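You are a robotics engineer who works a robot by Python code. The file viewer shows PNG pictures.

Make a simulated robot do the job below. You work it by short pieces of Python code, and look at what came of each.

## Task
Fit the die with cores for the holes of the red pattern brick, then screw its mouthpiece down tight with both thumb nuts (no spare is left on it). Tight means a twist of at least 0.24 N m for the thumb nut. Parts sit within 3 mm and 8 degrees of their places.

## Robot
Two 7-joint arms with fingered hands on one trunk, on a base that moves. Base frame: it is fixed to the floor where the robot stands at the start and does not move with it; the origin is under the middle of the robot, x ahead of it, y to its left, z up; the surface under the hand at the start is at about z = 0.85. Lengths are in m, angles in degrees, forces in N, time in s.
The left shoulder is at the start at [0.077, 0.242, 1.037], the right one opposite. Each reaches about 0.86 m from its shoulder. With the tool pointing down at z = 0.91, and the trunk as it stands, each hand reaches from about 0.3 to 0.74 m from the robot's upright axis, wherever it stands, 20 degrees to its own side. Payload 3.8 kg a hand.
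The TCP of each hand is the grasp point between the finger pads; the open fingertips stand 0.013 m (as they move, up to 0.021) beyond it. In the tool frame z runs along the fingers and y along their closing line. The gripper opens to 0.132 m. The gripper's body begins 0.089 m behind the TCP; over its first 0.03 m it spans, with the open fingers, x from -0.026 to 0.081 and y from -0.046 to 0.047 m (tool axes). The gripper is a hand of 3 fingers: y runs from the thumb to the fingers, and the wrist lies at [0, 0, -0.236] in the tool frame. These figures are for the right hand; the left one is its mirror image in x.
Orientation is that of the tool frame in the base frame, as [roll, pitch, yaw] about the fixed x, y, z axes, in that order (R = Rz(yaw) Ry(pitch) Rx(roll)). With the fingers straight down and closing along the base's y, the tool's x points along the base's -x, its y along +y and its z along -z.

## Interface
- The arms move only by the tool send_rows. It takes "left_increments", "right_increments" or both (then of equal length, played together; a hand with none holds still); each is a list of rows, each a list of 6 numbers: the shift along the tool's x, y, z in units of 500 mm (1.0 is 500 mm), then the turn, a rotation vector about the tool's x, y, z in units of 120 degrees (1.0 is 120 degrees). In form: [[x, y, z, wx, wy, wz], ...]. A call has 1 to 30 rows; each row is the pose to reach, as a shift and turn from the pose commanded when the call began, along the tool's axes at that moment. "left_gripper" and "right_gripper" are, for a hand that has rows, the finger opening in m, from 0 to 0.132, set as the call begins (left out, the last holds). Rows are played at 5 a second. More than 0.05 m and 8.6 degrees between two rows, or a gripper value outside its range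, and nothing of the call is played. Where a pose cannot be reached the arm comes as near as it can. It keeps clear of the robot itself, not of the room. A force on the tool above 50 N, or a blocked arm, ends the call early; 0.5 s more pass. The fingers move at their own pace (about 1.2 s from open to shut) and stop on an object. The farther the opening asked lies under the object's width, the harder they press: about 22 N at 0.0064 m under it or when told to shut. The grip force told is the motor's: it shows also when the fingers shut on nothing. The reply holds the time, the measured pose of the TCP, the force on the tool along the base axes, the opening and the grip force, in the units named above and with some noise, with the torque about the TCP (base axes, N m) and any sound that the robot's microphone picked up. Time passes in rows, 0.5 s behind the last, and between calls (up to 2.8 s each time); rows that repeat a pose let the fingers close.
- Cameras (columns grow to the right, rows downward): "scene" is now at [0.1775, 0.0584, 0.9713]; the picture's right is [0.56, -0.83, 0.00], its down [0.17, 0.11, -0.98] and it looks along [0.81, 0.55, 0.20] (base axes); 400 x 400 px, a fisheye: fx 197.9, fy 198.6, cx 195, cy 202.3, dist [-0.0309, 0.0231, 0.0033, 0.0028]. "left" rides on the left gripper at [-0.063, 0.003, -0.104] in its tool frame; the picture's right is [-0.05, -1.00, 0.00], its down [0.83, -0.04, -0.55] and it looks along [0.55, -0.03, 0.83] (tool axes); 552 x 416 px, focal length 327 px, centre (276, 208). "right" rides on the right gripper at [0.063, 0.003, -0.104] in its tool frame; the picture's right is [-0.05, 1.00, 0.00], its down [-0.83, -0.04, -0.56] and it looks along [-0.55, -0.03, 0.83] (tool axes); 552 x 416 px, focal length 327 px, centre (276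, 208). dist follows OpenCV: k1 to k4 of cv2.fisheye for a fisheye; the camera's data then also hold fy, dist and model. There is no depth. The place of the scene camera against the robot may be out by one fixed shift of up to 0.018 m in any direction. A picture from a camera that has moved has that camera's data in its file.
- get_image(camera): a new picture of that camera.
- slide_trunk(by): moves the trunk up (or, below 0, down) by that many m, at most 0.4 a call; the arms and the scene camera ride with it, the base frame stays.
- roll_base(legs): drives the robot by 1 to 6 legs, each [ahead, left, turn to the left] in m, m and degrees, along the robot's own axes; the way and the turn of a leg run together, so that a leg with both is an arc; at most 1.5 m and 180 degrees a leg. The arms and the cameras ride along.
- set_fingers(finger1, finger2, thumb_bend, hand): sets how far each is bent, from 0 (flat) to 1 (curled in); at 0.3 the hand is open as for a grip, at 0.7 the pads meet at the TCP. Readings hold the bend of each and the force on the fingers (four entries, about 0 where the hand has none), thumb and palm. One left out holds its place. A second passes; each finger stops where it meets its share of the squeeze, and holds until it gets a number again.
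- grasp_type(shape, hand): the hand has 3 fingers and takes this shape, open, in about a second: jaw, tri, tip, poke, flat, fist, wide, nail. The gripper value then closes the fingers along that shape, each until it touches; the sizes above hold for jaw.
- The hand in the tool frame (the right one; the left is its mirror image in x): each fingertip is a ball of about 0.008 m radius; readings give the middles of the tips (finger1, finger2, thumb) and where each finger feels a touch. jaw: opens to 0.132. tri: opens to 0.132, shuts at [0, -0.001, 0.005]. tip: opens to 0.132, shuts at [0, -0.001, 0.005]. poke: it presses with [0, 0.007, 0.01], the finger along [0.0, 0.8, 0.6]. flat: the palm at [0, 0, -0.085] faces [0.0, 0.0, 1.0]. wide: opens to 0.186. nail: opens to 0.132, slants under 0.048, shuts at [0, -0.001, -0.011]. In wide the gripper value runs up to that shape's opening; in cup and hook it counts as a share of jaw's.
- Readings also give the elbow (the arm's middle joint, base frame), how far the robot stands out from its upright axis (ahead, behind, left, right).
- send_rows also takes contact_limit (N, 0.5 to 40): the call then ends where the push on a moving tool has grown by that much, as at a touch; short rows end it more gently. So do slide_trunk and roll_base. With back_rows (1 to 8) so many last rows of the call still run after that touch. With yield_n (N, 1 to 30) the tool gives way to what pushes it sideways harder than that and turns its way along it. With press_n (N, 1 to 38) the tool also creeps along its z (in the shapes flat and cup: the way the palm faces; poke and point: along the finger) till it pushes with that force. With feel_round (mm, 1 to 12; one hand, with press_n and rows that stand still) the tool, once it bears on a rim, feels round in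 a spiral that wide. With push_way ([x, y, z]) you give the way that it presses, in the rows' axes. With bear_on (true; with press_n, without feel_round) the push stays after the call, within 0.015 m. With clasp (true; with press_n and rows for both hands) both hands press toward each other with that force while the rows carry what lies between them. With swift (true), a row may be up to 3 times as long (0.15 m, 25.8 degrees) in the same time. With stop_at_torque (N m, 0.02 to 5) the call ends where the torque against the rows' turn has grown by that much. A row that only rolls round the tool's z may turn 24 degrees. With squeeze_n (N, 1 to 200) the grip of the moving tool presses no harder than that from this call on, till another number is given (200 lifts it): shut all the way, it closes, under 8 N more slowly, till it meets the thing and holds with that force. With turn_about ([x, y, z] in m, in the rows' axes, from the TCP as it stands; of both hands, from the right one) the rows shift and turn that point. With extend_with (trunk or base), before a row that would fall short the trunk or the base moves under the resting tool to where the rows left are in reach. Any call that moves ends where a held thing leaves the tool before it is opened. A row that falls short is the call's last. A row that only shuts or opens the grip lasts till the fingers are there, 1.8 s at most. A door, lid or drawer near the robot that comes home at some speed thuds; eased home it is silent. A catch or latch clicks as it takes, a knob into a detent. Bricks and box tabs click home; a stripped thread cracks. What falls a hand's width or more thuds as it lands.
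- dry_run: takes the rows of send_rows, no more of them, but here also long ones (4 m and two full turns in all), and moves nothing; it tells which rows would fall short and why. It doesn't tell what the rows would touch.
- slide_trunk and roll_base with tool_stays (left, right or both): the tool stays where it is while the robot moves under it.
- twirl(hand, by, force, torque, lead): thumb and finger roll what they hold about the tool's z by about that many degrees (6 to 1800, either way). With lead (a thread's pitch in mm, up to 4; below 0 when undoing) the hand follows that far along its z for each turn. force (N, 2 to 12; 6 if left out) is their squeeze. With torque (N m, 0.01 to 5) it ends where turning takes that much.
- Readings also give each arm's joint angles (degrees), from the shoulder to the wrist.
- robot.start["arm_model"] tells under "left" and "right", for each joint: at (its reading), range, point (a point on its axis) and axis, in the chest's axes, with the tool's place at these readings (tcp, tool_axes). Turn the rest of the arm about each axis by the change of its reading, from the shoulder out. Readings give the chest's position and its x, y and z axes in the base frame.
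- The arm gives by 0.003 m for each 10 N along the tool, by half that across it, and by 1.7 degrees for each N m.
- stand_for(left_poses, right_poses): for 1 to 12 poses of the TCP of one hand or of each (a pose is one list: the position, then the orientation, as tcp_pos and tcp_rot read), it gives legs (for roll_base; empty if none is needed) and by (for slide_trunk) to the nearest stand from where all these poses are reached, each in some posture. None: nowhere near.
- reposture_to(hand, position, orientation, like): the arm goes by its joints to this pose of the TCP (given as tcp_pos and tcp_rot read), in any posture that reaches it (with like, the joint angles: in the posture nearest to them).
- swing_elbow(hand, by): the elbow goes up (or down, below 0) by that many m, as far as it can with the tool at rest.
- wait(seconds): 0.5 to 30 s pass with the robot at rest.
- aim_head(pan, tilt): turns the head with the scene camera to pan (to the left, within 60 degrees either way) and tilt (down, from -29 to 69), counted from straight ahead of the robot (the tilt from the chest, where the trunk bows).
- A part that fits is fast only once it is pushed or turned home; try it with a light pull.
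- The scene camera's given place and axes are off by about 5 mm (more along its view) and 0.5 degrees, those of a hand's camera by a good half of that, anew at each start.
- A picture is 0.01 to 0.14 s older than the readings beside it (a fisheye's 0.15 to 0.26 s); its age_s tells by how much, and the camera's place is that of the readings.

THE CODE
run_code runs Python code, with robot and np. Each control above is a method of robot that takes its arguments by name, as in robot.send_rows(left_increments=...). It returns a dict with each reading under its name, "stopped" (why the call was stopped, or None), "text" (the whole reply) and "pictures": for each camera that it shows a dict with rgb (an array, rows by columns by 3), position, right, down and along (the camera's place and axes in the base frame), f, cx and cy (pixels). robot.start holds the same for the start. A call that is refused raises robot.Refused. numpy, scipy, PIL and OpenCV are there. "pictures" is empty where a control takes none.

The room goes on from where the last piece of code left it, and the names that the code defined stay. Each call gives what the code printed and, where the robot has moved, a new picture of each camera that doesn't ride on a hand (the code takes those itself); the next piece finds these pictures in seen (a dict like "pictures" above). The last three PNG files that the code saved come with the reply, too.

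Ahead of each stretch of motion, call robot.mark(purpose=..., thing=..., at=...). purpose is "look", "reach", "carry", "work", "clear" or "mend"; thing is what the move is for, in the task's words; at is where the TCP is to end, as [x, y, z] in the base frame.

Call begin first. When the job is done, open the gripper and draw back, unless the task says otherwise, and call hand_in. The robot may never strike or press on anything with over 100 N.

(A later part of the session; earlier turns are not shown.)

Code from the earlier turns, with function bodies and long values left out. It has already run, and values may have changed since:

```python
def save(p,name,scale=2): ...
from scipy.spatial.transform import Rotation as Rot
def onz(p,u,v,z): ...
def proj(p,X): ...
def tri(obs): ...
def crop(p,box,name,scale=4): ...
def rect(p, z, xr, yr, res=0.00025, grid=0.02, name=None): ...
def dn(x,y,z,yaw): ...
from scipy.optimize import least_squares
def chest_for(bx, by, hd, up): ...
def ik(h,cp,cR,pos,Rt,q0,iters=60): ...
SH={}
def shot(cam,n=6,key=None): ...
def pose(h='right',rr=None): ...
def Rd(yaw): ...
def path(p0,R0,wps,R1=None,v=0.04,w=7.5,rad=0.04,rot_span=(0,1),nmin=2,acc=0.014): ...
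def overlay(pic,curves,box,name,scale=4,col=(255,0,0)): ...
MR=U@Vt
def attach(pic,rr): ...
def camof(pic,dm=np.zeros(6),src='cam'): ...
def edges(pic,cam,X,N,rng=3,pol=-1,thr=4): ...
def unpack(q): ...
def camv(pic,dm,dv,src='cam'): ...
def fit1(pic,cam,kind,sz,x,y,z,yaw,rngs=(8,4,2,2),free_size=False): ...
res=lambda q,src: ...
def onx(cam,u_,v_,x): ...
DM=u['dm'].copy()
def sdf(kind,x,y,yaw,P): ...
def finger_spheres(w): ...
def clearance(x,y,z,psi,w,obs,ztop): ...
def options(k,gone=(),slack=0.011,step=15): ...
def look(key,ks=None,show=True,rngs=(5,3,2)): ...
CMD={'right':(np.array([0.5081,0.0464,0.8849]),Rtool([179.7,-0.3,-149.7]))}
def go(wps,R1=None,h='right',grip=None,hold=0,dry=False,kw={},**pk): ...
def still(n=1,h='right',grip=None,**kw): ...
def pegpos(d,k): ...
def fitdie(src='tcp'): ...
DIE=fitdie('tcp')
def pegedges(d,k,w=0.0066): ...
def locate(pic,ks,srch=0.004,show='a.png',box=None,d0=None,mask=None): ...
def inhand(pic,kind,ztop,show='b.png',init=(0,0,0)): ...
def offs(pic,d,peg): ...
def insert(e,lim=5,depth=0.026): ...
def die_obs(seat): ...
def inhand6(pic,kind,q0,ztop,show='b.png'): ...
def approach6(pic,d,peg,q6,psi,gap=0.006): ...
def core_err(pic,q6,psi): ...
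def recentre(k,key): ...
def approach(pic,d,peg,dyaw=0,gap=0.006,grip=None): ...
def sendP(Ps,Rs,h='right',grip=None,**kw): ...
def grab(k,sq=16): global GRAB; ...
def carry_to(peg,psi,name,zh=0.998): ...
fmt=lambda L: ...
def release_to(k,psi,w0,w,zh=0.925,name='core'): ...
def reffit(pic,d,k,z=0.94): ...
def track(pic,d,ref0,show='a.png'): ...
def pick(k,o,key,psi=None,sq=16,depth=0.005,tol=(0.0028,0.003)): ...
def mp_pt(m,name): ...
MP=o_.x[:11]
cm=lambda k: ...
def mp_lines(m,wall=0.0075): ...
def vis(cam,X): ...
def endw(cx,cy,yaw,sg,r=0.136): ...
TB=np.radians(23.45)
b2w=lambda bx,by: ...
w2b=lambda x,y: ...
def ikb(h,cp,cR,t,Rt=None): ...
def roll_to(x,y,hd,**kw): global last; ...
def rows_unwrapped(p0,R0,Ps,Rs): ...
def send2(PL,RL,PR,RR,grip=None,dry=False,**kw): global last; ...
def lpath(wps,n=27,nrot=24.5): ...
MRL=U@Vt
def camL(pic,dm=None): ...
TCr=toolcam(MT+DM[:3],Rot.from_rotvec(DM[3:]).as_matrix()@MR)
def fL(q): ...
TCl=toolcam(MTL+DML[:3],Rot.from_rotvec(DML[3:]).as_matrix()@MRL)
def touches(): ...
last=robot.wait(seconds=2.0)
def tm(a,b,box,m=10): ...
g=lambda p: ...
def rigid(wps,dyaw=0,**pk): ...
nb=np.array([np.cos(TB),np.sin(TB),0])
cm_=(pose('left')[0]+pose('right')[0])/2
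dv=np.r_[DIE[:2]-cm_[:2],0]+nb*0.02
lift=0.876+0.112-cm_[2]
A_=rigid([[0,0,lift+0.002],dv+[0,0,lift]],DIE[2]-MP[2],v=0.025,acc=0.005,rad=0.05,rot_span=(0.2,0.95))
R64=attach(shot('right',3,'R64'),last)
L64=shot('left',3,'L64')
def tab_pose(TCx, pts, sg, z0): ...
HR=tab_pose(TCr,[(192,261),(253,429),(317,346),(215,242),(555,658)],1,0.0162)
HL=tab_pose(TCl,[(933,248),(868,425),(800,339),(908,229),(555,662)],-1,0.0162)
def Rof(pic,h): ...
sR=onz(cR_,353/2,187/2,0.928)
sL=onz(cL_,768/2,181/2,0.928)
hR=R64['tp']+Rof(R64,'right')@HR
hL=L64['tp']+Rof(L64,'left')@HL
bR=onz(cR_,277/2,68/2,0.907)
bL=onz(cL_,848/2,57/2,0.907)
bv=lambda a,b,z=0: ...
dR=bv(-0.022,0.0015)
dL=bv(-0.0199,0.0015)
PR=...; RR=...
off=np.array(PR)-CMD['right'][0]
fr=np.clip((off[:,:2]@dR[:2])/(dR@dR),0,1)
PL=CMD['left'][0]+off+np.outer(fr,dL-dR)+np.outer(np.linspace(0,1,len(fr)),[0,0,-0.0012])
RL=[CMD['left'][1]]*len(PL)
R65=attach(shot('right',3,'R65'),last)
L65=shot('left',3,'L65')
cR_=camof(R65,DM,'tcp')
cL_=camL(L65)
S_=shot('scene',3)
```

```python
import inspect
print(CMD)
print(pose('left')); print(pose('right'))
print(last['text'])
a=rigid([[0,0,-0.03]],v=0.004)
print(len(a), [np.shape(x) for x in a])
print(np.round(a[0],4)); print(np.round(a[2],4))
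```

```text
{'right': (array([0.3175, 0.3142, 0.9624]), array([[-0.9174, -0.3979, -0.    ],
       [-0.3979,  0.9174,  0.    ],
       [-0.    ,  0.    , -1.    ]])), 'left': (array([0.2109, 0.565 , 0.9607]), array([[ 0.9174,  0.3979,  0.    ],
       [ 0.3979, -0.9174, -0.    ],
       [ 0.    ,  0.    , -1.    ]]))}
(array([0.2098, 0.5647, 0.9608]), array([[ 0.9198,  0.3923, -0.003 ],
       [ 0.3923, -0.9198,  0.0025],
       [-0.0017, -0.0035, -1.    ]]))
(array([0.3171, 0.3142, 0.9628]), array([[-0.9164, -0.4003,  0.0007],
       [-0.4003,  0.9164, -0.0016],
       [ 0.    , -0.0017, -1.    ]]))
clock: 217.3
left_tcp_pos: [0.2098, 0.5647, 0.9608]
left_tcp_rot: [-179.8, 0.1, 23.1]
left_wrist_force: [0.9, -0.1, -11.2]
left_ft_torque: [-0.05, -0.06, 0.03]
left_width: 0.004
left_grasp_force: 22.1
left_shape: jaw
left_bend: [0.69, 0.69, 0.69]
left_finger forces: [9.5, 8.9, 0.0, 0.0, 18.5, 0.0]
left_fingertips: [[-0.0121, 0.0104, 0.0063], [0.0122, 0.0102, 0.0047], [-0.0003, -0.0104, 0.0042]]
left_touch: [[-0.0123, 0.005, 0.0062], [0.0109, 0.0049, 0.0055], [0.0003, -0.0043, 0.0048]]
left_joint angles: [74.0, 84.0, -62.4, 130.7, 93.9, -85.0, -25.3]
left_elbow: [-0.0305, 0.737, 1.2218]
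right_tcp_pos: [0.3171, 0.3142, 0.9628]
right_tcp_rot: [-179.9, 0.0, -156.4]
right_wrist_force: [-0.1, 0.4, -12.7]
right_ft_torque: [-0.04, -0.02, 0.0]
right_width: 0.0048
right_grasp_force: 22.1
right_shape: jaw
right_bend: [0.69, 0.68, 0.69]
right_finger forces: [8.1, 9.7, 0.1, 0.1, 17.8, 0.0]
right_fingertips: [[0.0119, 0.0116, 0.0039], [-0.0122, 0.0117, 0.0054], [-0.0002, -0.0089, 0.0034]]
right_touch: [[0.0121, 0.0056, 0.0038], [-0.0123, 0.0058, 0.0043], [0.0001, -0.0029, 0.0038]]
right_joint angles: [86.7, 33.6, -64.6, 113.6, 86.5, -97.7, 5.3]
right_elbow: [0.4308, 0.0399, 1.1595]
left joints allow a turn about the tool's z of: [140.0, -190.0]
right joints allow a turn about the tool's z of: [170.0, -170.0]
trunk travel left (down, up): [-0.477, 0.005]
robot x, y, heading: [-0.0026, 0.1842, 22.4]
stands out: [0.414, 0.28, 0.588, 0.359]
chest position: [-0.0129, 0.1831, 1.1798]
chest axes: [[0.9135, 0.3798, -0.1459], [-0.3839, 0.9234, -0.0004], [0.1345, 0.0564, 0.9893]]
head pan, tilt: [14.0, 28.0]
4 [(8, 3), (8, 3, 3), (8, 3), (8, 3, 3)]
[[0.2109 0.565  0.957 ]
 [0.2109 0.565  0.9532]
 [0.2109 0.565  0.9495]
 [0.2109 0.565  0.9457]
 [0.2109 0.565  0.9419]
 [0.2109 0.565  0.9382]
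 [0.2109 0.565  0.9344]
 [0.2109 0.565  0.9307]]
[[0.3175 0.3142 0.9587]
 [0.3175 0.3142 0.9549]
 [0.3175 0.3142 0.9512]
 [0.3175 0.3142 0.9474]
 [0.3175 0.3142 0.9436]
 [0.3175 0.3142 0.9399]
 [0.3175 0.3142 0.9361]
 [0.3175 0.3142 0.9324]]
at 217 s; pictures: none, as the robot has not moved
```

```python
robot.mark(purpose="carry",thing="mouthpiece",at=[0.3175,0.3142,0.934])
a=rigid([[0,0,-0.030]],v=0.0025)
r=send2(*a,contact_limit=7)
print(r['stopped']); 
for k in ['left_tcp_pos','left_tcp_rot','left_wrist_force','left_ft_torque','right_tcp_pos','right_tcp_rot','right_wrist_force','right_ft_torque','left_touch','right_touch']: print(k,r[k])
print(r['text'][:400])
print(CMD)
```

```text
L tcp_pos [0.2105, 0.564, 0.933] | tcp_rot [180.0, 0.2, 23.5] | wrist_force [-1.4, -2.2, -9.0] | ft_torque [-0.08, -0.05, -0.05] | width 0.0039 | grasp_force 22.2 | finger forces [10.1, 12.1, 0.0, 0.1, 18.4, 0.0] | joint angles [70.8, 82.6, -64.0, 130.1, 89.8, -82.5, -24.9] | t=220.7 stopped=stopped in row 13 (left hand): the force on the tool changed by as much as was asked; the commanded pose now lies on the row's line, as far along as the tool got None
R tcp_pos [0.3179, 0.3138, 0.9344] | tcp_rot [180.0, -0.1, -156.5] | wrist_force [1.2, 2.4, -9.7] | ft_torque [0.03, 0.03, -0.01] | width 0.0049 | grasp_force 22.0 | finger forces [10.2, 10.1, 0.0, 0.0, 18.3, 0.0] | joint angles [84.3, 33.1, -66.8, 113.1, 83.2, -95.9, 4.6] | t=220.7 stopped=stopped in row 13 (left hand): the force on the tool changed by as much as was asked; the commanded pose now lies on the row's line, as far along as the tool got None
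["stopped in row 13 (left hand): the force on the tool changed by as much as was asked; the commanded pose now lies on the row's line, as far along as the tool got"]
stopped in row 13 (left hand): the force on the tool changed by as much as was asked; the commanded pose now lies on the row's line, as far along as the tool got
left_tcp_pos [0.2105, 0.564, 0.933]
left_tcp_rot [180.0, 0.2, 23.5]
left_wrist_force [-1.4, -2.2, -9.0]
left_ft_torque [-0.08, -0.05, -0.05]
right_tcp_pos [0.3179, 0.3138, 0.9344]
right_tcp_rot [180.0, -0.1, -156.5]
right_wrist_force [1.2, 2.4, -9.7]
right_ft_torque [0.03, 0.03, -0.01]
left_touch [[-0.0119, 0.0051, 0.0041], [0.0123, 0.0051, 0.005], [0.0002, -0.0042, 0.0038]]
right_touch [[0.0122, 0.0058, 0.0035], [-0.0118, 0.0048, 0.0042], [0.0001, -0.0035, 0.0033]]
clock: 220.7
left_tcp_pos: [0.2105, 0.564, 0.933]
left_tcp_rot: [180.0, 0.2, 23.5]
left_wrist_force: [-1.4, -2.2, -9.0]
left_ft_torque: [-0.08, -0.05, -0.05]
left_width: 0.0039
left_grasp_force: 22.2
left_shape: jaw
left_bend: [0.69, 0.69, 0.69]
left_finger forces: [10.1, 12.1, 0.0, 0.1, 18.4, 0.0]
left_fingertips: [[-0.012, 0.0102, 0.004], [0.0122, 0.0102, 0.0047], [-0.0003, -0.0104, 0.0042]]
lef
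{'right': (array([0.3175, 0.3142, 0.9344]), array([[-0.9174, -0.3979, -0.    ],
       [-0.3979,  0.9174,  0.    ],
       [-0.    ,  0.    , -1.    ]])), 'left': (array([0.2109, 0.565 , 0.933 ]), array([[ 0.9174,  0.3979,  0.    ],
       [ 0.3979, -0.9174, -0.    ],
       [ 0.    ,  0.    , -1.    ]]))}
at 221 s; pictures: scene
```

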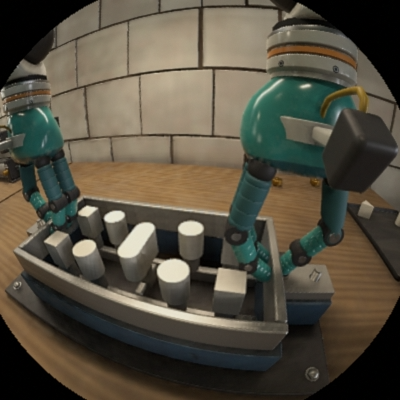

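```python
pr=shot('right',4,'R80'); pl=shot('left',4,'L80'); ps=shot('scene',4,'S80')
from PIL import Image
def up(p,k=2):
    a=np.asarray(p['rgb']).astype(np.uint8); return Image.fromarray(a).resize((a.shape[1]*k,a.shape[0]*k),Image.LANCZOS)
up(SH['R80']).save('/tmp/r80.png'); up(SH['L80']).save('/tmp/l80.png'); up(SH['S80'],3).save('/tmp/s80.png')
```

```text
at 221 s; pictures: r80.png, l80.png, s80.png
```

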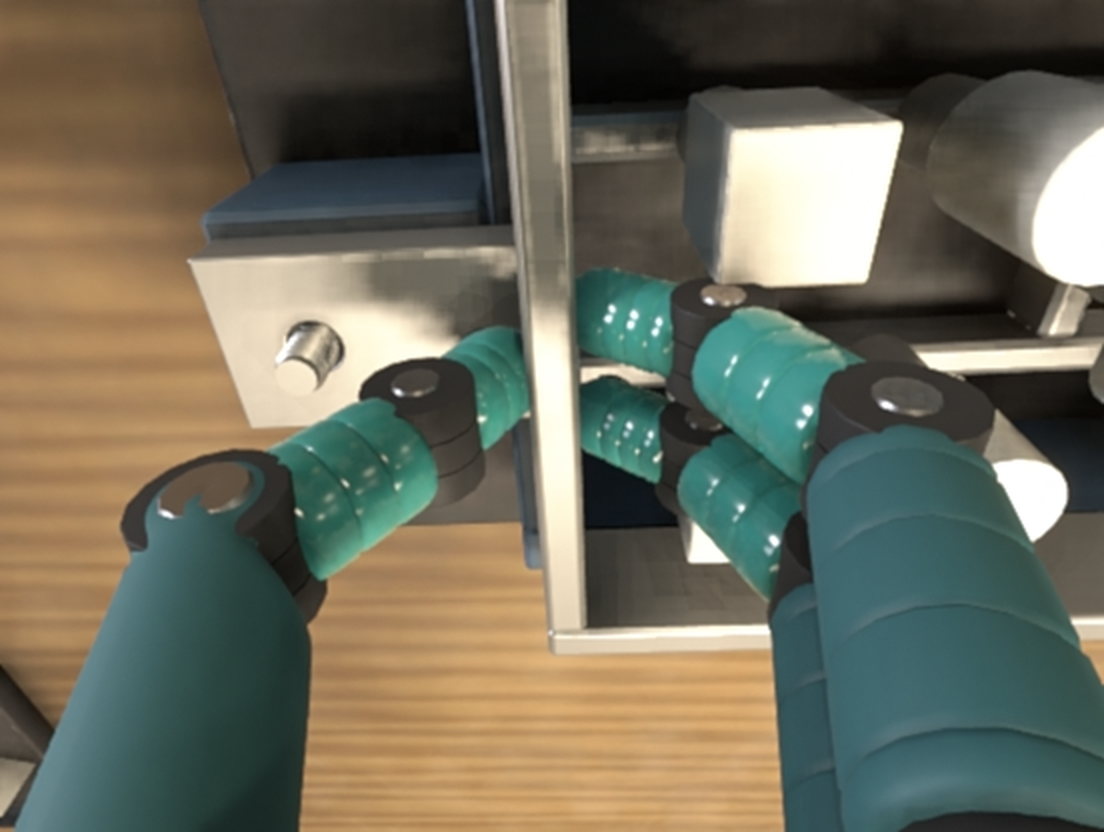

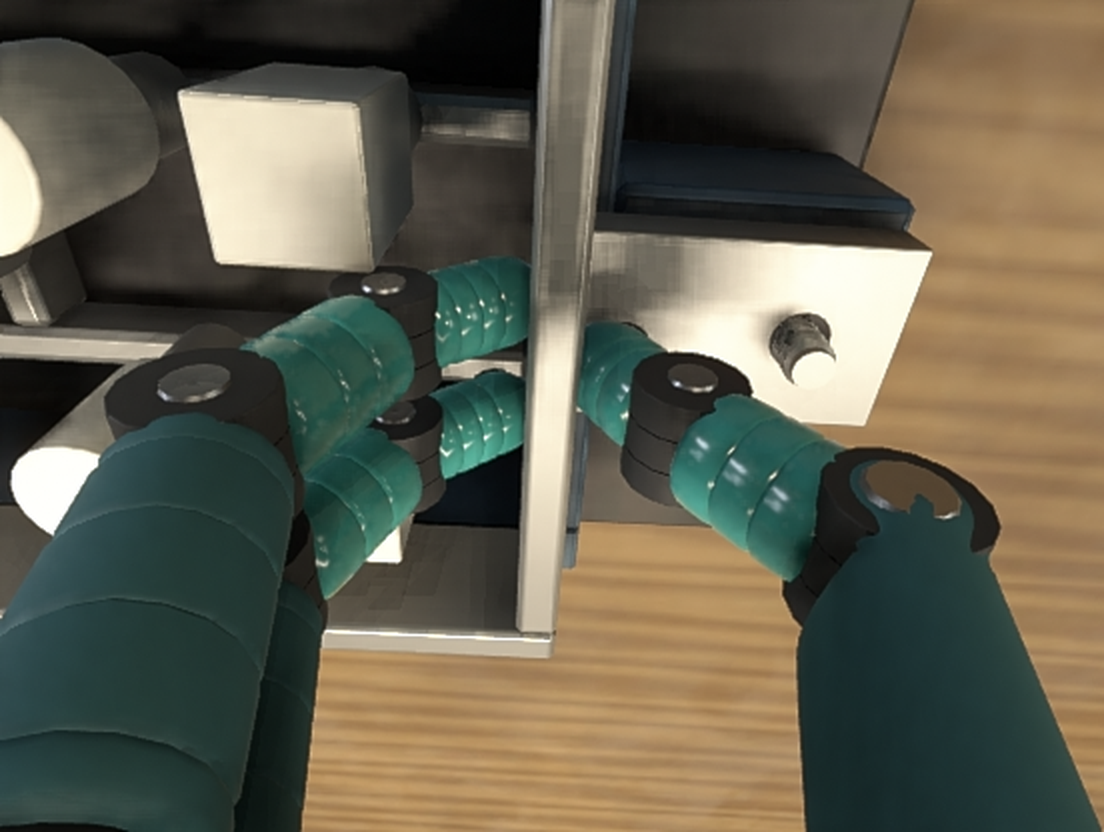

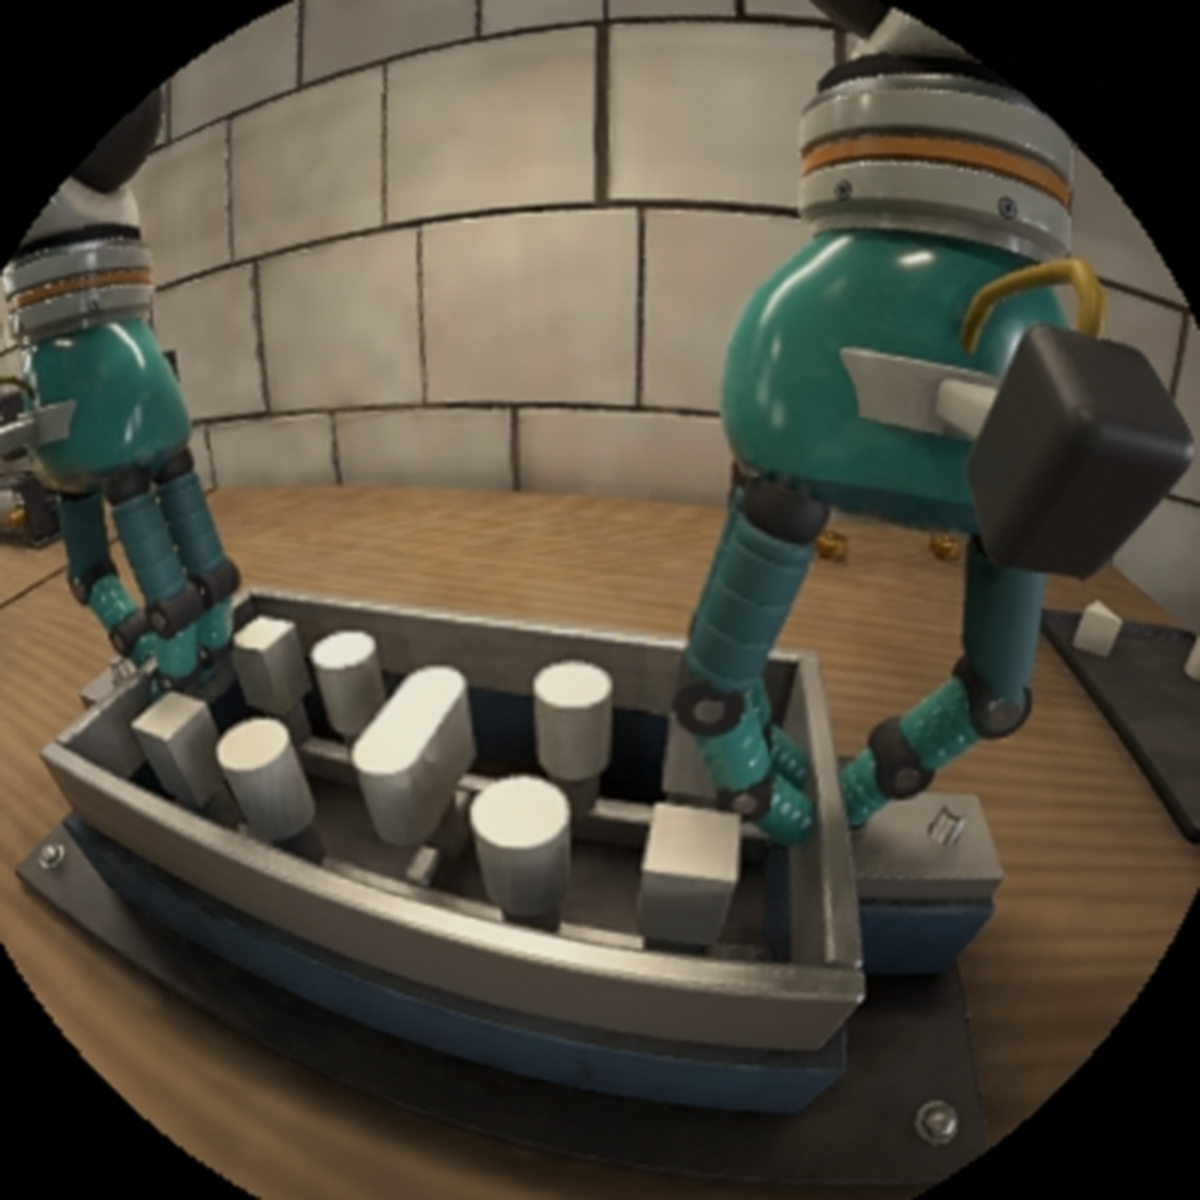

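```python
a=rigid([[0,0,-0.003]],v=0.001)
print(len(a[0]))
PL,RL,PR,RR=[list(x) for x in a]
r=send2(np.array(PL),np.array(RL),np.array(PR),np.array(RR))
print(CMD)
for k in DIE if isinstance(DIE,dict) else []: print(k)
print(DIE)
```

```text
4
L tcp_pos [0.2102, 0.5638, 0.9327] | tcp_rot [180.0, 0.1, 23.5] | wrist_force [1.7, 0.5, -5.4] | ft_torque [-0.08, -0.05, -0.01] | width 0.0036 | grasp_force 22.0 | finger forces [10.4, 11.1, 0.0, 0.1, 19.4, 0.0] | joint angles [70.7, 82.5, -64.0, 130.2, 89.6, -82.4, -24.8] | t=222.0 stopped=None None
R tcp_pos [0.318, 0.314, 0.9339] | tcp_rot [180.0, -0.1, -156.3] | wrist_force [-0.4, -1.2, -2.8] | ft_torque [-0.03, 0.1, -0.03] | width 0.0054 | grasp_force 22.5 | finger forces [10.1, 11.6, 0.0, 0.1, 20.9, 0.0] | joint angles [84.2, 33.0, -66.8, 112.9, 83.2, -95.8, 4.4] | t=222.0 stopped=None None
[]
{'right': (array([0.3175, 0.3142, 0.9314]), array([[-0.9174, -0.3979, -0.    ],
       [-0.3979,  0.9174,  0.    ],
       [-0.    ,  0.    , -1.    ]])), 'left': (array([0.2109, 0.565 , 0.93  ]), array([[ 0.9174,  0.3979,  0.    ],
       [ 0.3979, -0.9174, -0.    ],
       [ 0.    ,  0.    , -1.    ]]))}
[ 0.266   0.4388 23.45    0.0312  0.048   0.096   0.925   0.1846  0.9284]
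at 222 s; pictures: scene
```

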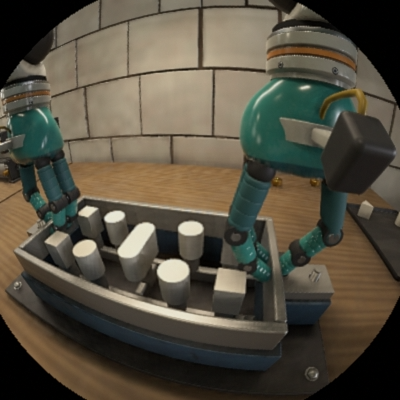

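```python
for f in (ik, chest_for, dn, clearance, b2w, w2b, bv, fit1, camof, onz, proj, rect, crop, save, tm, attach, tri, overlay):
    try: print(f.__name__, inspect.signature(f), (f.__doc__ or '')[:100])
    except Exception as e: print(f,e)
x,y=b2w(0.11,0.08)[:2]
print(x,y)
c=chest_for(x,y,55,1.0); print(c)
q0=np.array(last['right_joint angles'])
o=ik('right',c[0],c[1],np.array([0.729,0.403,0.865]),Rd(293),q0); print(o)
print(dn(0.7,0.4,0.9,293))
am=robot.start['arm_model']['right']; print(am)
```

```text
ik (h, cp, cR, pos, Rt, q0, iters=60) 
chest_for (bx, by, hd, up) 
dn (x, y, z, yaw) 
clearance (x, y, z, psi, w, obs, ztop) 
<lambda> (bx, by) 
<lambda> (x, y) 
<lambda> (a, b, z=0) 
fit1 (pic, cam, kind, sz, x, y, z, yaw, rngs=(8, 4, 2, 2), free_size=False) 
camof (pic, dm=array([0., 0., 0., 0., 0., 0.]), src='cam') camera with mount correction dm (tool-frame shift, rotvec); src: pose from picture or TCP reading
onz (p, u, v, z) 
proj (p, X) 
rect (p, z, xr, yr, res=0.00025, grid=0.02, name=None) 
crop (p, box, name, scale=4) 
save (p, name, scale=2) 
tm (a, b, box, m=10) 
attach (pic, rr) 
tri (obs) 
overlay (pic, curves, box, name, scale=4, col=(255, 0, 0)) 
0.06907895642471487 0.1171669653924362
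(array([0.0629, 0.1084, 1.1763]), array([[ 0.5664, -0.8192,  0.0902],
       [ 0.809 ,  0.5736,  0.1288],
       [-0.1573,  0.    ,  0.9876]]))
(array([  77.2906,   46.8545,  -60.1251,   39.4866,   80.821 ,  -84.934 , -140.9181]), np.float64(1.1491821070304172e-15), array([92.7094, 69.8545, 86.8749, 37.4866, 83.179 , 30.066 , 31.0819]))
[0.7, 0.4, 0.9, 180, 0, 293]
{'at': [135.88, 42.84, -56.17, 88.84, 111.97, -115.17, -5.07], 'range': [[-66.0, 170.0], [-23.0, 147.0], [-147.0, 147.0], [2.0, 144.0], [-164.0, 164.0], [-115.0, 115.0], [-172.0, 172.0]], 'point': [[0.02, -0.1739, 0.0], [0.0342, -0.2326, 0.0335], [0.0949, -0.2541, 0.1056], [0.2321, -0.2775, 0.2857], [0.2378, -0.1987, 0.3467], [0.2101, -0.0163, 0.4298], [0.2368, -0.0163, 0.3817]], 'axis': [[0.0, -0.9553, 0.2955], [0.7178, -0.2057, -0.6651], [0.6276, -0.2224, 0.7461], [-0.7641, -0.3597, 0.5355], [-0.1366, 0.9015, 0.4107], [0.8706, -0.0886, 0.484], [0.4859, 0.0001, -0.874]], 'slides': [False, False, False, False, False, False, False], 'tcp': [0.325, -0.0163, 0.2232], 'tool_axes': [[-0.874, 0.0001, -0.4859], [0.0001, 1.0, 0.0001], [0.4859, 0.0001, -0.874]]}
at 222 s; pictures: none, as the robot has not moved
```

```python
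stR=pegpos(DIE,'stR'); stL=pegpos(DIE,'stL'); print(stR,stL)
q0=np.array(last['right_joint angles'])
def ev(bx,by,hd,T):
    x,y=b2w(bx,by)[:2]; c=chest_for(x,y,hd,1.0)
    print('stand',bx,by,hd)
    for nm,p,psi in T:
        q,e,m=ik('right',c[0],c[1],np.array(p),Rd(psi),q0,iters=120)
        print('  ',nm,psi,np.round(q).astype(int),'err %.4f'%e,'minmargin %.0f j%d'%(m.min(),m.argmin()+1))
T=[('A',[0.812,0.296,0.864],203),('A',[0.812,0.296,0.864],113),('B',[0.729,0.403,0.864],203),('B',[0.729,0.403,0.864],113),
   ('sR',[stR[0],stR[1],0.932],113),('sR',[stR[0],stR[1],0.932],293),('sR',[stR[0],stR[1],0.98],293),('sL',[stL[0],stL[1],0.932],293),('sL',[stL[0],stL[1],0.932],113)]
for s in [(0.11,0.08,55),(0.12,0.10,50),(0.13,0.12,45),(0.13,0.15,40),(0.14,0.17,30)]: ev(*s,T)
```

```text
[0.3394 0.2695 0.9284] [0.1926 0.6081 0.9284]
stand 0.11 0.08 55
   A 203 [ 71  55 -49  34  76 -86 -67] err 0.0000 minmargin 29 j6
   A 113 [ 70  55 -48  34  76 -86  23] err 0.0000 minmargin 29 j6
   B 203 [ 76  46 -55  39  77 -86 -51] err 0.0000 minmargin 29 j6
   B 113 [ 76  46 -55  39  76 -87  39] err 0.0000 minmargin 28 j6
   sR 113 [ 92  62 -81 140  88 -79 130] err 0.0000 minmargin 4 j4
   sR 293 [ 93  62 -82 140  88 -79 -50] err 0.0000 minmargin 4 j4
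   sR 293 [ 99  64 -78 140  98 -81 -52] err 0.0000 minmargin 4 j4
   sL 293 [102  -6 -68  37  83 -90 -85] err 0.0000 minmargin 17 j2
   sL 113 [102  -6 -67  37  82 -90  95] err 0.0000 minmargin 17 j2
stand 0.12 0.1 50
   A 203 [ 74  48 -47  28  72 -87 -71] err 0.0000 minmargin 26 j4
   A 113 [ 74  48 -46  28  71 -87  19] err 0.0000 minmargin 26 j4
   B 203 [ 78  41 -55  36  75 -87 -54] err 0.0000 minmargin 28 j6
   B 113 [ 78  41 -54  36  74 -87  36] err 0.0000 minmargin 28 j6
   sR 113 [ 94  59 -82 140  88 -79 128] err 0.0000 minmargin 4 j4
   sR 293 [ 94  59 -83 140  88 -79 -52] err 0.0000 minmargin 4 j4
   sR 293 [100  62 -78 140  98 -81 -54] err 0.0000 minmargin 4 j4
   sL 293 [103  -8 -70  41  86 -89 -84] err 0.0000 minmargin 15 j2
   sL 113 [103  -8 -69  41  85 -89  96] err 0.0000 minmargin 15 j2
stand 0.13 0.12 45
   A 203 [ 81  38 -42  12  63 -85 -81] err 0.0003 minmargin 10 j4
   A 113 [ 81  38 -40  11  62 -85   9] err 0.0004 minmargin 9 j4
   B 203 [ 80  35 -54  32  72 -87 -58] err 0.0000 minmargin 28 j6
   B 113 [ 80  35 -53  32  71 -87  32] err 0.0000 minmargin 28 j6
   sR 113 [ 95  57 -83 141  88 -79 126] err 0.0000 minmargin 3 j4
   sR 293 [ 96  57 -84 141  88 -78 -54] err 0.0000 minmargin 3 j4
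   sR 293 [101  60 -78 141  98 -80 -56] err 0.0000 minmargin 3 j4
   sL 293 [105  -9 -72  46  88 -88 -83] err 0.0000 minmargin 14 j2
   sL 113 [105  -9 -72  46  87 -89  97] err 0.0000 minmargin 14 j2
stand 0.13 0.15 40
   A 203 [ 86  32 -49   2  68 -82 -87] err 0.0244 minmargin 0 j4
   A 113 [ 79  42 -52  26  72 -85  15] err 0.0256 minmargin 24 j4
   B 203 [ 86  24 -43  11  61 -84 -71] err 0.0023 minmargin 9 j4
   B 113 [ 86  24 -42  11  60 -85  19] err 0.0024 minmargin 9 j4
   sR 113 [ 94  58 -83 141  88 -79 120] err 0.0000 minmargin 3 j4
   sR 293 [ 95  58 -83 141  88 -78 -60] err 0.0000 minmargin 3 j4
   sR 293 [100  61 -78 141  98 -81 -62] err 0.0000 minmargin 3 j4
   sL 293 [106  -8 -74  54  90 -87 -81] err 0.0000 minmargin 15 j2
   sL 113 [106  -8 -74  53  90 -87  99] err 0.0000 minmargin 15 j2
stand 0.14 0.17 30
   A 203 [ 84  33 -63  25  79 -83 -76] err 0.0560 minmargin 23 j4
   A 113 [ 85  31 -59  19  75 -84  11] err 0.0577 minmargin 17 j4
   B 203 [ 88  19 -57  19  71 -84 -67] err 0.0371 minmargin 17 j4
   B 113 [ 90  16 -61  10  76 -82  18] err 0.0312 minmargin 8 j4
   sR 113 [ 97  52 -84 138  88 -78 113] err 0.0000 minmargin 6 j4
   sR 293 [ 97  52 -84 138  89 -78 -67] err 0.0000 minmargin 6 j4
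   sR 293 [102  55 -79 138  98 -80 -69] err 0.0000 minmargin 6 j4
   sL 293 [109 -16 -74  51  91 -87 -85] err 0.0000 minmargin 7 j2
   sL 113 [109 -16 -74  51  91 -86  95] err 0.0000 minmargin 7 j2
at 222 s; pictures: none, as the robot has not moved
```

```python
print(list(SH.keys()))
crop(SH['R60'],(160,335,240,410),'/tmp/na.png',scale=10)
crop(SH['R60'],(325,295,405,370),'/tmp/nb.png',scale=10)
crop(SH['S80'],(260,165,335,200),'/tmp/ns.png',scale=14)
```

```text
['R0', 'R1', 'L0', 'L1', 'S0', 'S1', 'R2', 'S2', 'R3', 'R3b', 'R4', 'R5', 'R6', 'R7', 'R8', 'S8', 'R9', 'S9', 'R10', 'S10', 'R11', 'S11', 'R12', 'R13', 'R13g', 'R14', 'R15', 'R16', 'R17', 'R18', 'R19', 'R20', 'R21', 'R22', 'R23', 'R23b', 'R24', 'R25', 'R26', 'R27', 'R28', 'R29', 'R30', 'R31', 'R32', 'R33', 'R34', 'R35', 'R36', 'R37', 'R38', 'R39', 'R40', 'R41', 'R42', 'R43', 'R44', 'R45', 'R46', 'R47', 'R48', 'R49', 'R49b', 'R50', 'R51', 'R52', 'R53', 'S53', 'R54', 'S54', 'R55', 'R56', 'S56', 'R57', 'S57', 'R58', 'S58', 'S59', 'L59', 'R60', 'L60', 'R61', 'L61', 'R62', 'L62', 'R63', 'L63', 'R64', 'L64', 'R65', 'L65', 'R80', 'L80', 'S80']
at 222 s; pictures: na.png, nb.png, ns.png
```

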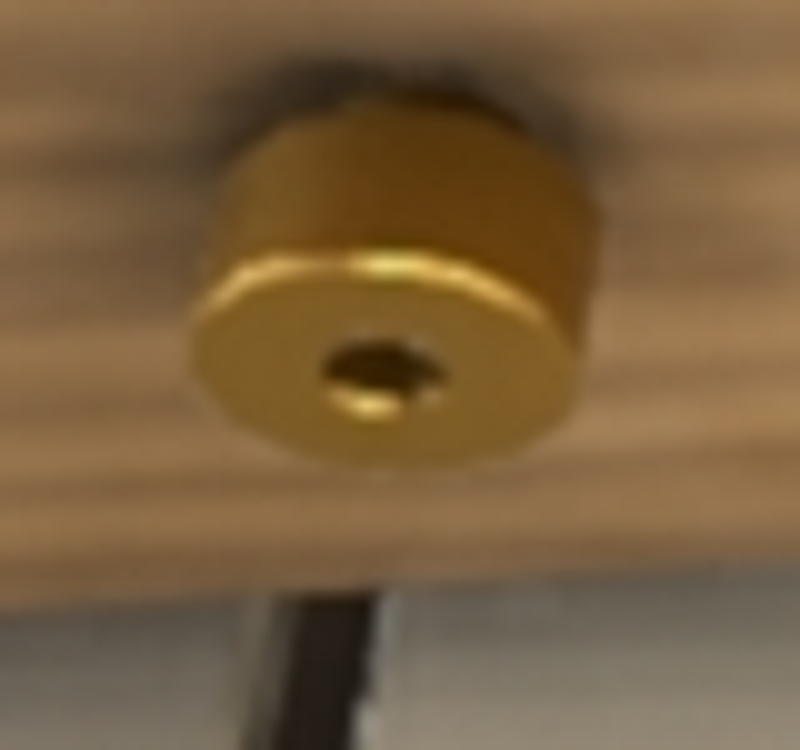

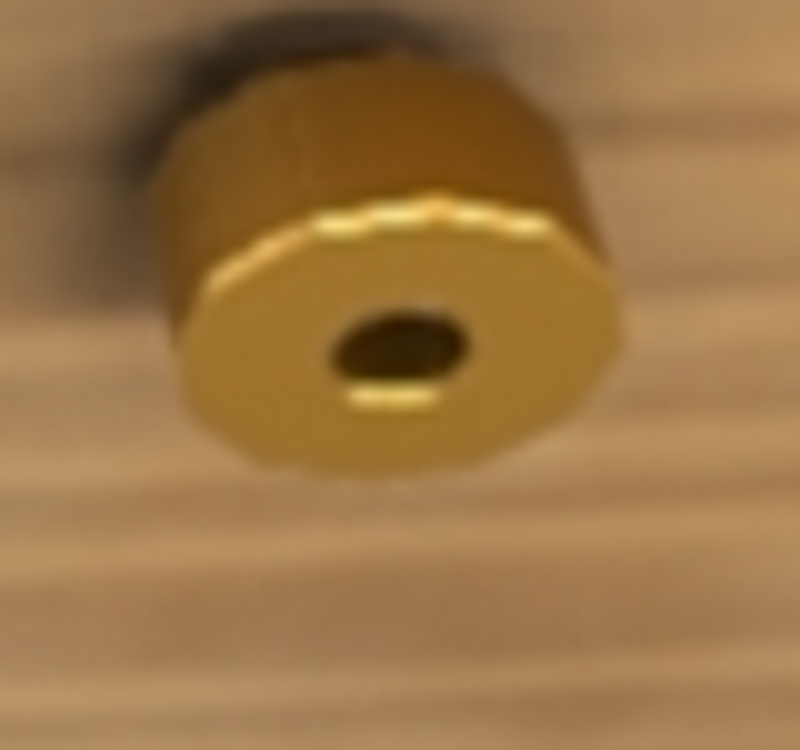

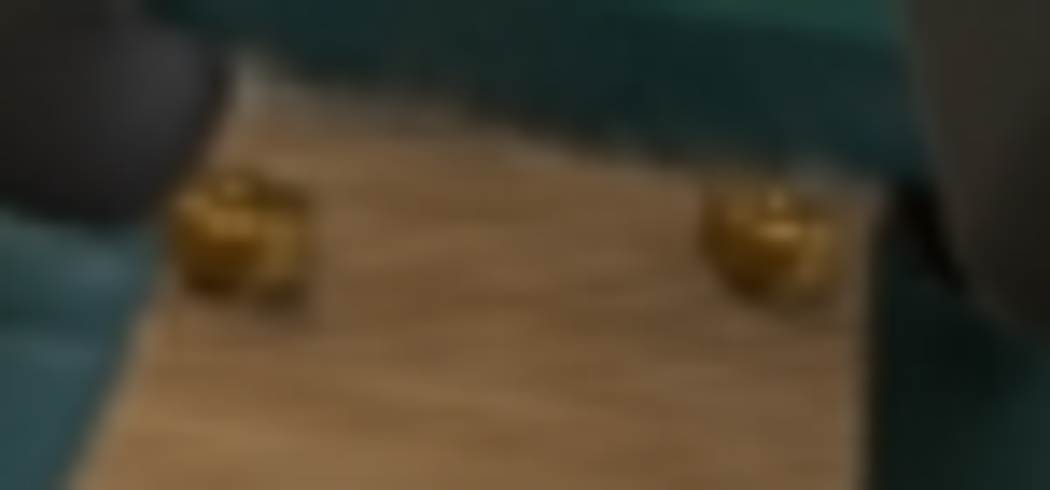

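```python
def sf(P):
    try:
        r=robot.stand_for(right_poses=P); 
    except Exception as e:
        print('ref',e); return
    legs=r.get('legs'); print(r['text'][:300].replace('\n',' | '))
    x,y,h=last['robot x, y, heading']
    if legs:
        for a,l,t in legs:
            hm=np.radians(h+t/2); s=1 if abs(t)<1e-6 else np.sin(np.radians(t)/2)/(np.radians(t)/2)
            x+= s*(a*np.cos(hm)-l*np.sin(hm)); y+= s*(a*np.sin(hm)+l*np.cos(hm)); h+=t
        print('-> world',round(x,3),round(y,3),round(h,1),'bench',np.round(w2b(x,y),3))
nA=dn(0.812,0.296,0.864,236); nB=dn(0.729,0.403,0.864,236); pR=dn(stR[0],stR[1],0.935,293); pL=dn(stL[0],stL[1],0.935,293)
sf([nA,nB,pR,pL]); sf([nA,nB,pR]); sf([nA,nB])
import dis
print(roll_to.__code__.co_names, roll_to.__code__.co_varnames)
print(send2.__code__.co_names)
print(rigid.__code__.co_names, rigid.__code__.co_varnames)
```

```text
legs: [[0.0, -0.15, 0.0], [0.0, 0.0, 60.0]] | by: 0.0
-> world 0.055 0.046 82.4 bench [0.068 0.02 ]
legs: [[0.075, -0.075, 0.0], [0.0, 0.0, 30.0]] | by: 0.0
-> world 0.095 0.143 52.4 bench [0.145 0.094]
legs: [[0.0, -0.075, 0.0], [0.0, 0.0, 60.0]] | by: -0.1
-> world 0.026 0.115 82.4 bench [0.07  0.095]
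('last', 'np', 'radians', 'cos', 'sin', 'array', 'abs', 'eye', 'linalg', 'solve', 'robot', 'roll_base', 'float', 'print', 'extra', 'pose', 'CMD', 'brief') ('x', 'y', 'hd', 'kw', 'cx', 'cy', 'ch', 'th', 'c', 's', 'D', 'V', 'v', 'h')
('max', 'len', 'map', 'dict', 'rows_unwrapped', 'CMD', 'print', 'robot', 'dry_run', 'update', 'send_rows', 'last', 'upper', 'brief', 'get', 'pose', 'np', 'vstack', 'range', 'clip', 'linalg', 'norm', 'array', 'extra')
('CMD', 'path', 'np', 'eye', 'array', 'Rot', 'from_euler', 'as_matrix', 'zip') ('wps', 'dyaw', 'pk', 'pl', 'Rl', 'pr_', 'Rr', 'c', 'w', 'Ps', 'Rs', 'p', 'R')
at 222 s; pictures: scene
```

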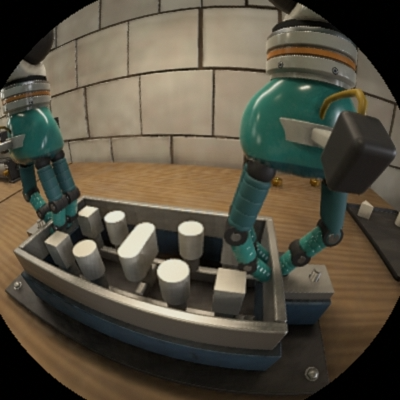

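```python
X0,Y0,H0=last['robot x, y, heading']
def asif(p,bx,by,hd):
    x,y=b2w(bx,by)[:2]; d=np.array(p[:2])-[x,y]; t=np.radians(H0-hd); c,s=np.cos(t),np.sin(t)
    return [float(X0+c*d[0]-s*d[1]),float(Y0+s*d[0]+c*d[1]),float(p[2]),180,0,float((p[5]+H0-hd+180)%360-180)]
def okat(P,*st):
    r=robot.stand_for(right_poses=[asif(p,*st) for p in P]); return (not r.get('legs')) and r.get('legs') is not None and abs(r.get('by') or 0)<1e-6
nA=dn(0.812,0.296,0.862,250); nB=dn(0.729,0.403,0.862,250)
hA=dn(0.812,0.296,0.93,250); hB=dn(0.729,0.403,0.93,250)
pR=dn(stR[0],stR[1],0.93,293); pL=dn(stL[0],stL[1],0.93,293); hR=dn(stR[0],stR[1],0.985,293); hL=dn(stL[0],stL[1],0.985,293)
for st in [(0.11,0.08,55),(0.11,0.06,62),(0.10,0.05,68),(0.09,0.04,74),(0.08,0.02,80),(0.11,0.04,68),(0.12,0.06,68),(0.12,0.04,74),(0.13,0.05,70)]:
    x,y=b2w(st[0],st[1])[:2]; c=chest_for(x,y,st[2],1.0); s=''
    for nm,p in [('A',nA),('hA',hA),('B',nB),('pR',pR),('hR',hR),('pL',pL),('hL',hL)]:
        q,e,m=ik('right',c[0],c[1],np.array(p[:3]),Rd(p[5]),q0,iters=120)
        s+=' %s:%s j4=%.0f m%.0f%s'%(nm,'Y' if okat([p],*st) else 'n',q[3],m.min(),'!' if e>1e-3 else '')
    print(st,s)
```

```text
(0.11, 0.08, 55)  A:n j4=34 m30 hA:n j4=39 m24 B:n j4=39 m29 pR:Y j4=140 m4 hR:Y j4=140 m4 pL:n j4=37 m17 hL:n j4=37 m19
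(0.11, 0.06, 62)  A:n j4=49 m31 hA:n j4=52 m26 B:n j4=52 m31 pR:Y j4=142 m2 hR:Y j4=142 m2 pL:n j4=41 m24 hL:n j4=41 m21
(0.1, 0.05, 68)  A:n j4=52 m33 hA:n j4=55 m27 B:n j4=56 m32 pR:Y j4=144 m0! hR:Y j4=144 m0! pL:n j4=47 m25 hL:n j4=47 m21
(0.09, 0.04, 74)  A:n j4=55 m34 hA:n j4=58 m29 B:n j4=59 m33 pR:Y j4=144 m0! hR:Y j4=144 m0! pL:n j4=53 m26 hL:n j4=53 m22
(0.08, 0.02, 80)  A:n j4=56 m35 hA:n j4=58 m30 B:n j4=60 m34 pR:Y j4=144 m0! hR:Y j4=144 m0! pL:n j4=55 m25 hL:n j4=55 m22
(0.11, 0.04, 68)  A:n j4=57 m33 hA:n j4=60 m28 B:n j4=59 m32 pR:Y j4=144 m0 hR:Y j4=144 m0 pL:n j4=43 m25 hL:n j4=43 m21
(0.12, 0.06, 68)  A:n j4=62 m35 hA:n j4=64 m29 B:n j4=65 m34 pR:Y j4=144 m0! hR:Y j4=144 m0! pL:n j4=55 m26 hL:n j4=55 m23
(0.12, 0.04, 74)  A:n j4=67 m37 hA:n j4=70 m32 B:n j4=71 m35 pR:Y j4=144 m0! hR:Y j4=144 m0! pL:n j4=56 m26 hL:n j4=56 m22
(0.13, 0.05, 70)  A:n j4=68 m36 hA:n j4=70 m31 B:n j4=70 m35 pR:Y j4=144 m0! hR:Y j4=144 m0! pL:n j4=54 m26 hL:n j4=55 m22
at 222 s; pictures: scene
```

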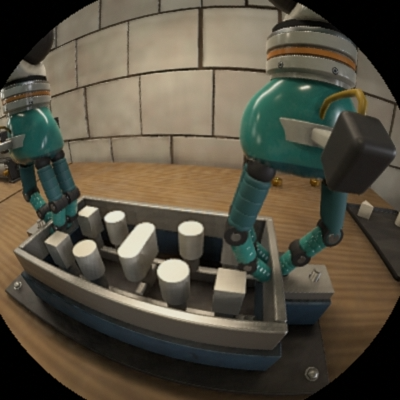

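```python
st=(0.11,0.06,62)
for nm,p in [('A',nA),('B',nB),('pL',pL),('pR',pR)]:
    pp=asif(p,*st); r=robot.stand_for(right_poses=[pp]); print(nm,np.round(pp,3),r['text'].replace('\n',' | '))
from scipy.spatial.transform import Rotation as Rot
def dryto(plist,h='right'):
    p0,R0=CMD[h]; rows=[]
    for pp in plist:
        R1=Rot.from_euler('xyz',pp[3:],degrees=True).as_matrix()
        rows.append(list(R0.T@(np.array(pp[:3])-p0)/0.5)+list(Rot.from_matrix(R0.T@R1).as_rotvec(degrees=True)/120))
    r=robot.dry_run(**{h+'_increments':rows}); return r['text'].replace('\n',' | ')
cur=list(CMD['right'][0]+[0,0,0.07])+[180,0,203.45]
for nm,ps in [('A',[hA,nA]),('B',[hB,nB]),('pL',[hL,pL]),('pR',[hR,pR])]:
    print(nm,dryto([cur]+[asif(p,*st) for p in ps]))
```

```text
A [   0.689   -0.132    0.862  180.       0.    -149.6  ] legs: [[0.075, -0.075, 0.0]] | by: 0.0
B [   0.694    0.003    0.862  180.       0.    -149.6  ] legs: [[0.075, -0.075, 0.0]] | by: 0.0
pL [   0.411    0.503    0.93   180.       0.    -106.6  ] legs: [[0.075, 0.075, 0.0]] | by: 0.0
pR [   0.308    0.148    0.93   180.       0.    -106.6  ] legs: [] | by: 0.0
A every row is in reach | right fingertips at the last pose, as now bent (base frame): [[0.674, -0.128, 0.858], [0.695, -0.117, 0.857], [0.695, -0.141, 0.858]]
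B every row is in reach | right fingertips at the last pose, as now bent (base frame): [[0.678, 0.007, 0.858], [0.699, 0.018, 0.857], [0.699, -0.005, 0.858]]
pL every row is in reach | right fingertips at the last pose, as now bent (base frame): [[0.397, 0.495, 0.926], [0.405, 0.518, 0.925], [0.421, 0.5, 0.926]]
pR every row is in reach | right fingertips at the last pose, as now bent (base frame): [[0.295, 0.14, 0.926], [0.303, 0.163, 0.925], [0.318, 0.146, 0.926]]
at 222 s; pictures: scene
```

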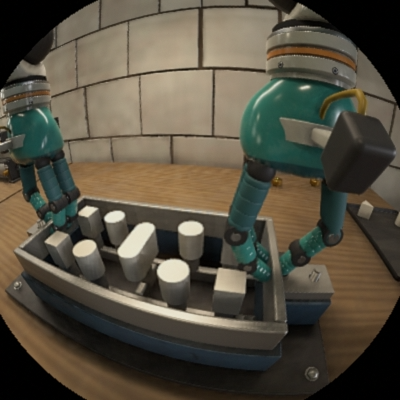

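```python
pl0,Rl0=CMD['left']; pr0,Rr0=CMD['right']
pl1=np.array(last['left_tcp_pos']); pr1=np.array(last['right_tcp_pos'])
sl=np.array([pl0[0],pl0[1],pl0[2]+0.002]); sr=np.array([pr0[0],pr0[1],pr0[2]+0.002])
PL,RL=path(sl,Rl0,[sl+[0,0,0.075],[0.115,0.69,1.03]],v=0.03,rad=0.025,acc=0.008)
PR,RR=path(sr,Rr0,[sr+[0,0,0.075],[0.44,0.20,1.02]],v=0.03,rad=0.025,acc=0.008)
PL=np.vstack([[sl,sl],PL]); PR=np.vstack([[sr,sr],PR]); RL=np.array([Rl0,Rl0]+list(RL)); RR=np.array([Rr0,Rr0]+list(RR))
print(np.round(PL,3)); print(np.round(PR,3))
o=send2(PL,RL,PR,RR,grip=0.018,dry=True); print(o if not isinstance(o,dict) else o['text'])
```

```text
[[0.211 0.565 0.932]
 [0.211 0.565 0.932]
 [0.211 0.565 0.939]
 [0.211 0.565 0.953]
 [0.211 0.565 0.974]
 [0.208 0.569 1.001]
 [0.192 0.59  1.012]
 [0.174 0.612 1.016]
 [0.157 0.635 1.02 ]
 [0.14  0.657 1.024]
 [0.127 0.674 1.027]
 [0.119 0.685 1.029]
 [0.115 0.69  1.03 ]]
[[0.317 0.314 0.933]
 [0.317 0.314 0.933]
 [0.317 0.314 0.94 ]
 [0.317 0.314 0.955]
 [0.317 0.314 0.977]
 [0.323 0.309 1.004]
 [0.344 0.29  1.011]
 [0.365 0.27  1.013]
 [0.387 0.249 1.015]
 [0.408 0.23  1.017]
 [0.424 0.215 1.019]
 [0.435 0.205 1.02 ]
 [0.44  0.2   1.02 ]]
13 every row is in reach
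left fingertips at the last pose, as now bent (base frame): [[0.108, 0.676, 1.025], [0.13, 0.686, 1.025], [0.111, 0.699, 1.026]]
right fingertips at the last pose, as now bent (base frame): [[0.425, 0.206, 1.016], [0.447, 0.214, 1.015], [0.444, 0.191, 1.016]]
None
at 222 s; pictures: scene
```

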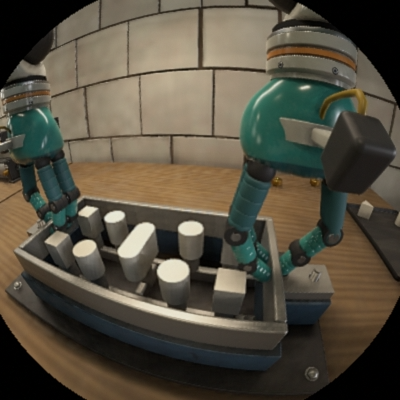

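```python
robot.mark(purpose="clear",thing="mouthpiece",at=[0.44,0.20,1.02])
r=send2(PL,RL,PR,RR,grip=0.018)
print(r['text'][:200]); print([k for k in r if 'sound' in k or 'heard' in k])
shot('right',4,'R81'); shot('left',4,'L81'); shot('scene',6,'S81')
up(SH['R81']).save('/tmp/r81.png'); up(SH['L81']).save('/tmp/l81.png'); up(SH['S81'],3).save('/tmp/s81.png')
```

```text
L tcp_pos [0.1144, 0.6896, 1.0293] | tcp_rot [-179.9, 0.1, 23.6] | wrist_force [0.5, 0.3, 0.7] | ft_torque [0.0, -0.01, -0.01] | width 0.0173 | grasp_force 0.0 | finger forces [0.1, 0.0, 0.1, 0.1, 0.1, 0.0] | joint angles [68.0, 115.1, -58.3, 125.5, 109.2, -81.0, -59.3] | t=225.6 stopped=None None
R tcp_pos [0.4397, 0.2015, 1.022] | tcp_rot [-179.9, 0.0, -156.3] | wrist_force [-0.2, 0.2, 0.6] | ft_torque [0.01, -0.01, 0.03] | width 0.0177 | grasp_force 0.0 | finger forces [0.0, 0.0, 0.0, 0.0, 0.0, 0.1] | joint angles [85.5, 58.9, -58.5, 111.7, 95.6, -98.9, -19.5] | t=225.6 stopped=None None
[]
clock: 225.6
left_tcp_pos: [0.1144, 0.6896, 1.0293]
left_tcp_rot: [-179.9, 0.1, 23.6]
left_wrist_force: [0.5, 0.3, 0.7]
left_ft_torque: [0.0, -0.01, -0.01]
left_width: 0.0173
left_grasp_force: 0.0
lef
[]
at 226 s; pictures: scene, r81.png, l81.png, s81.png
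```

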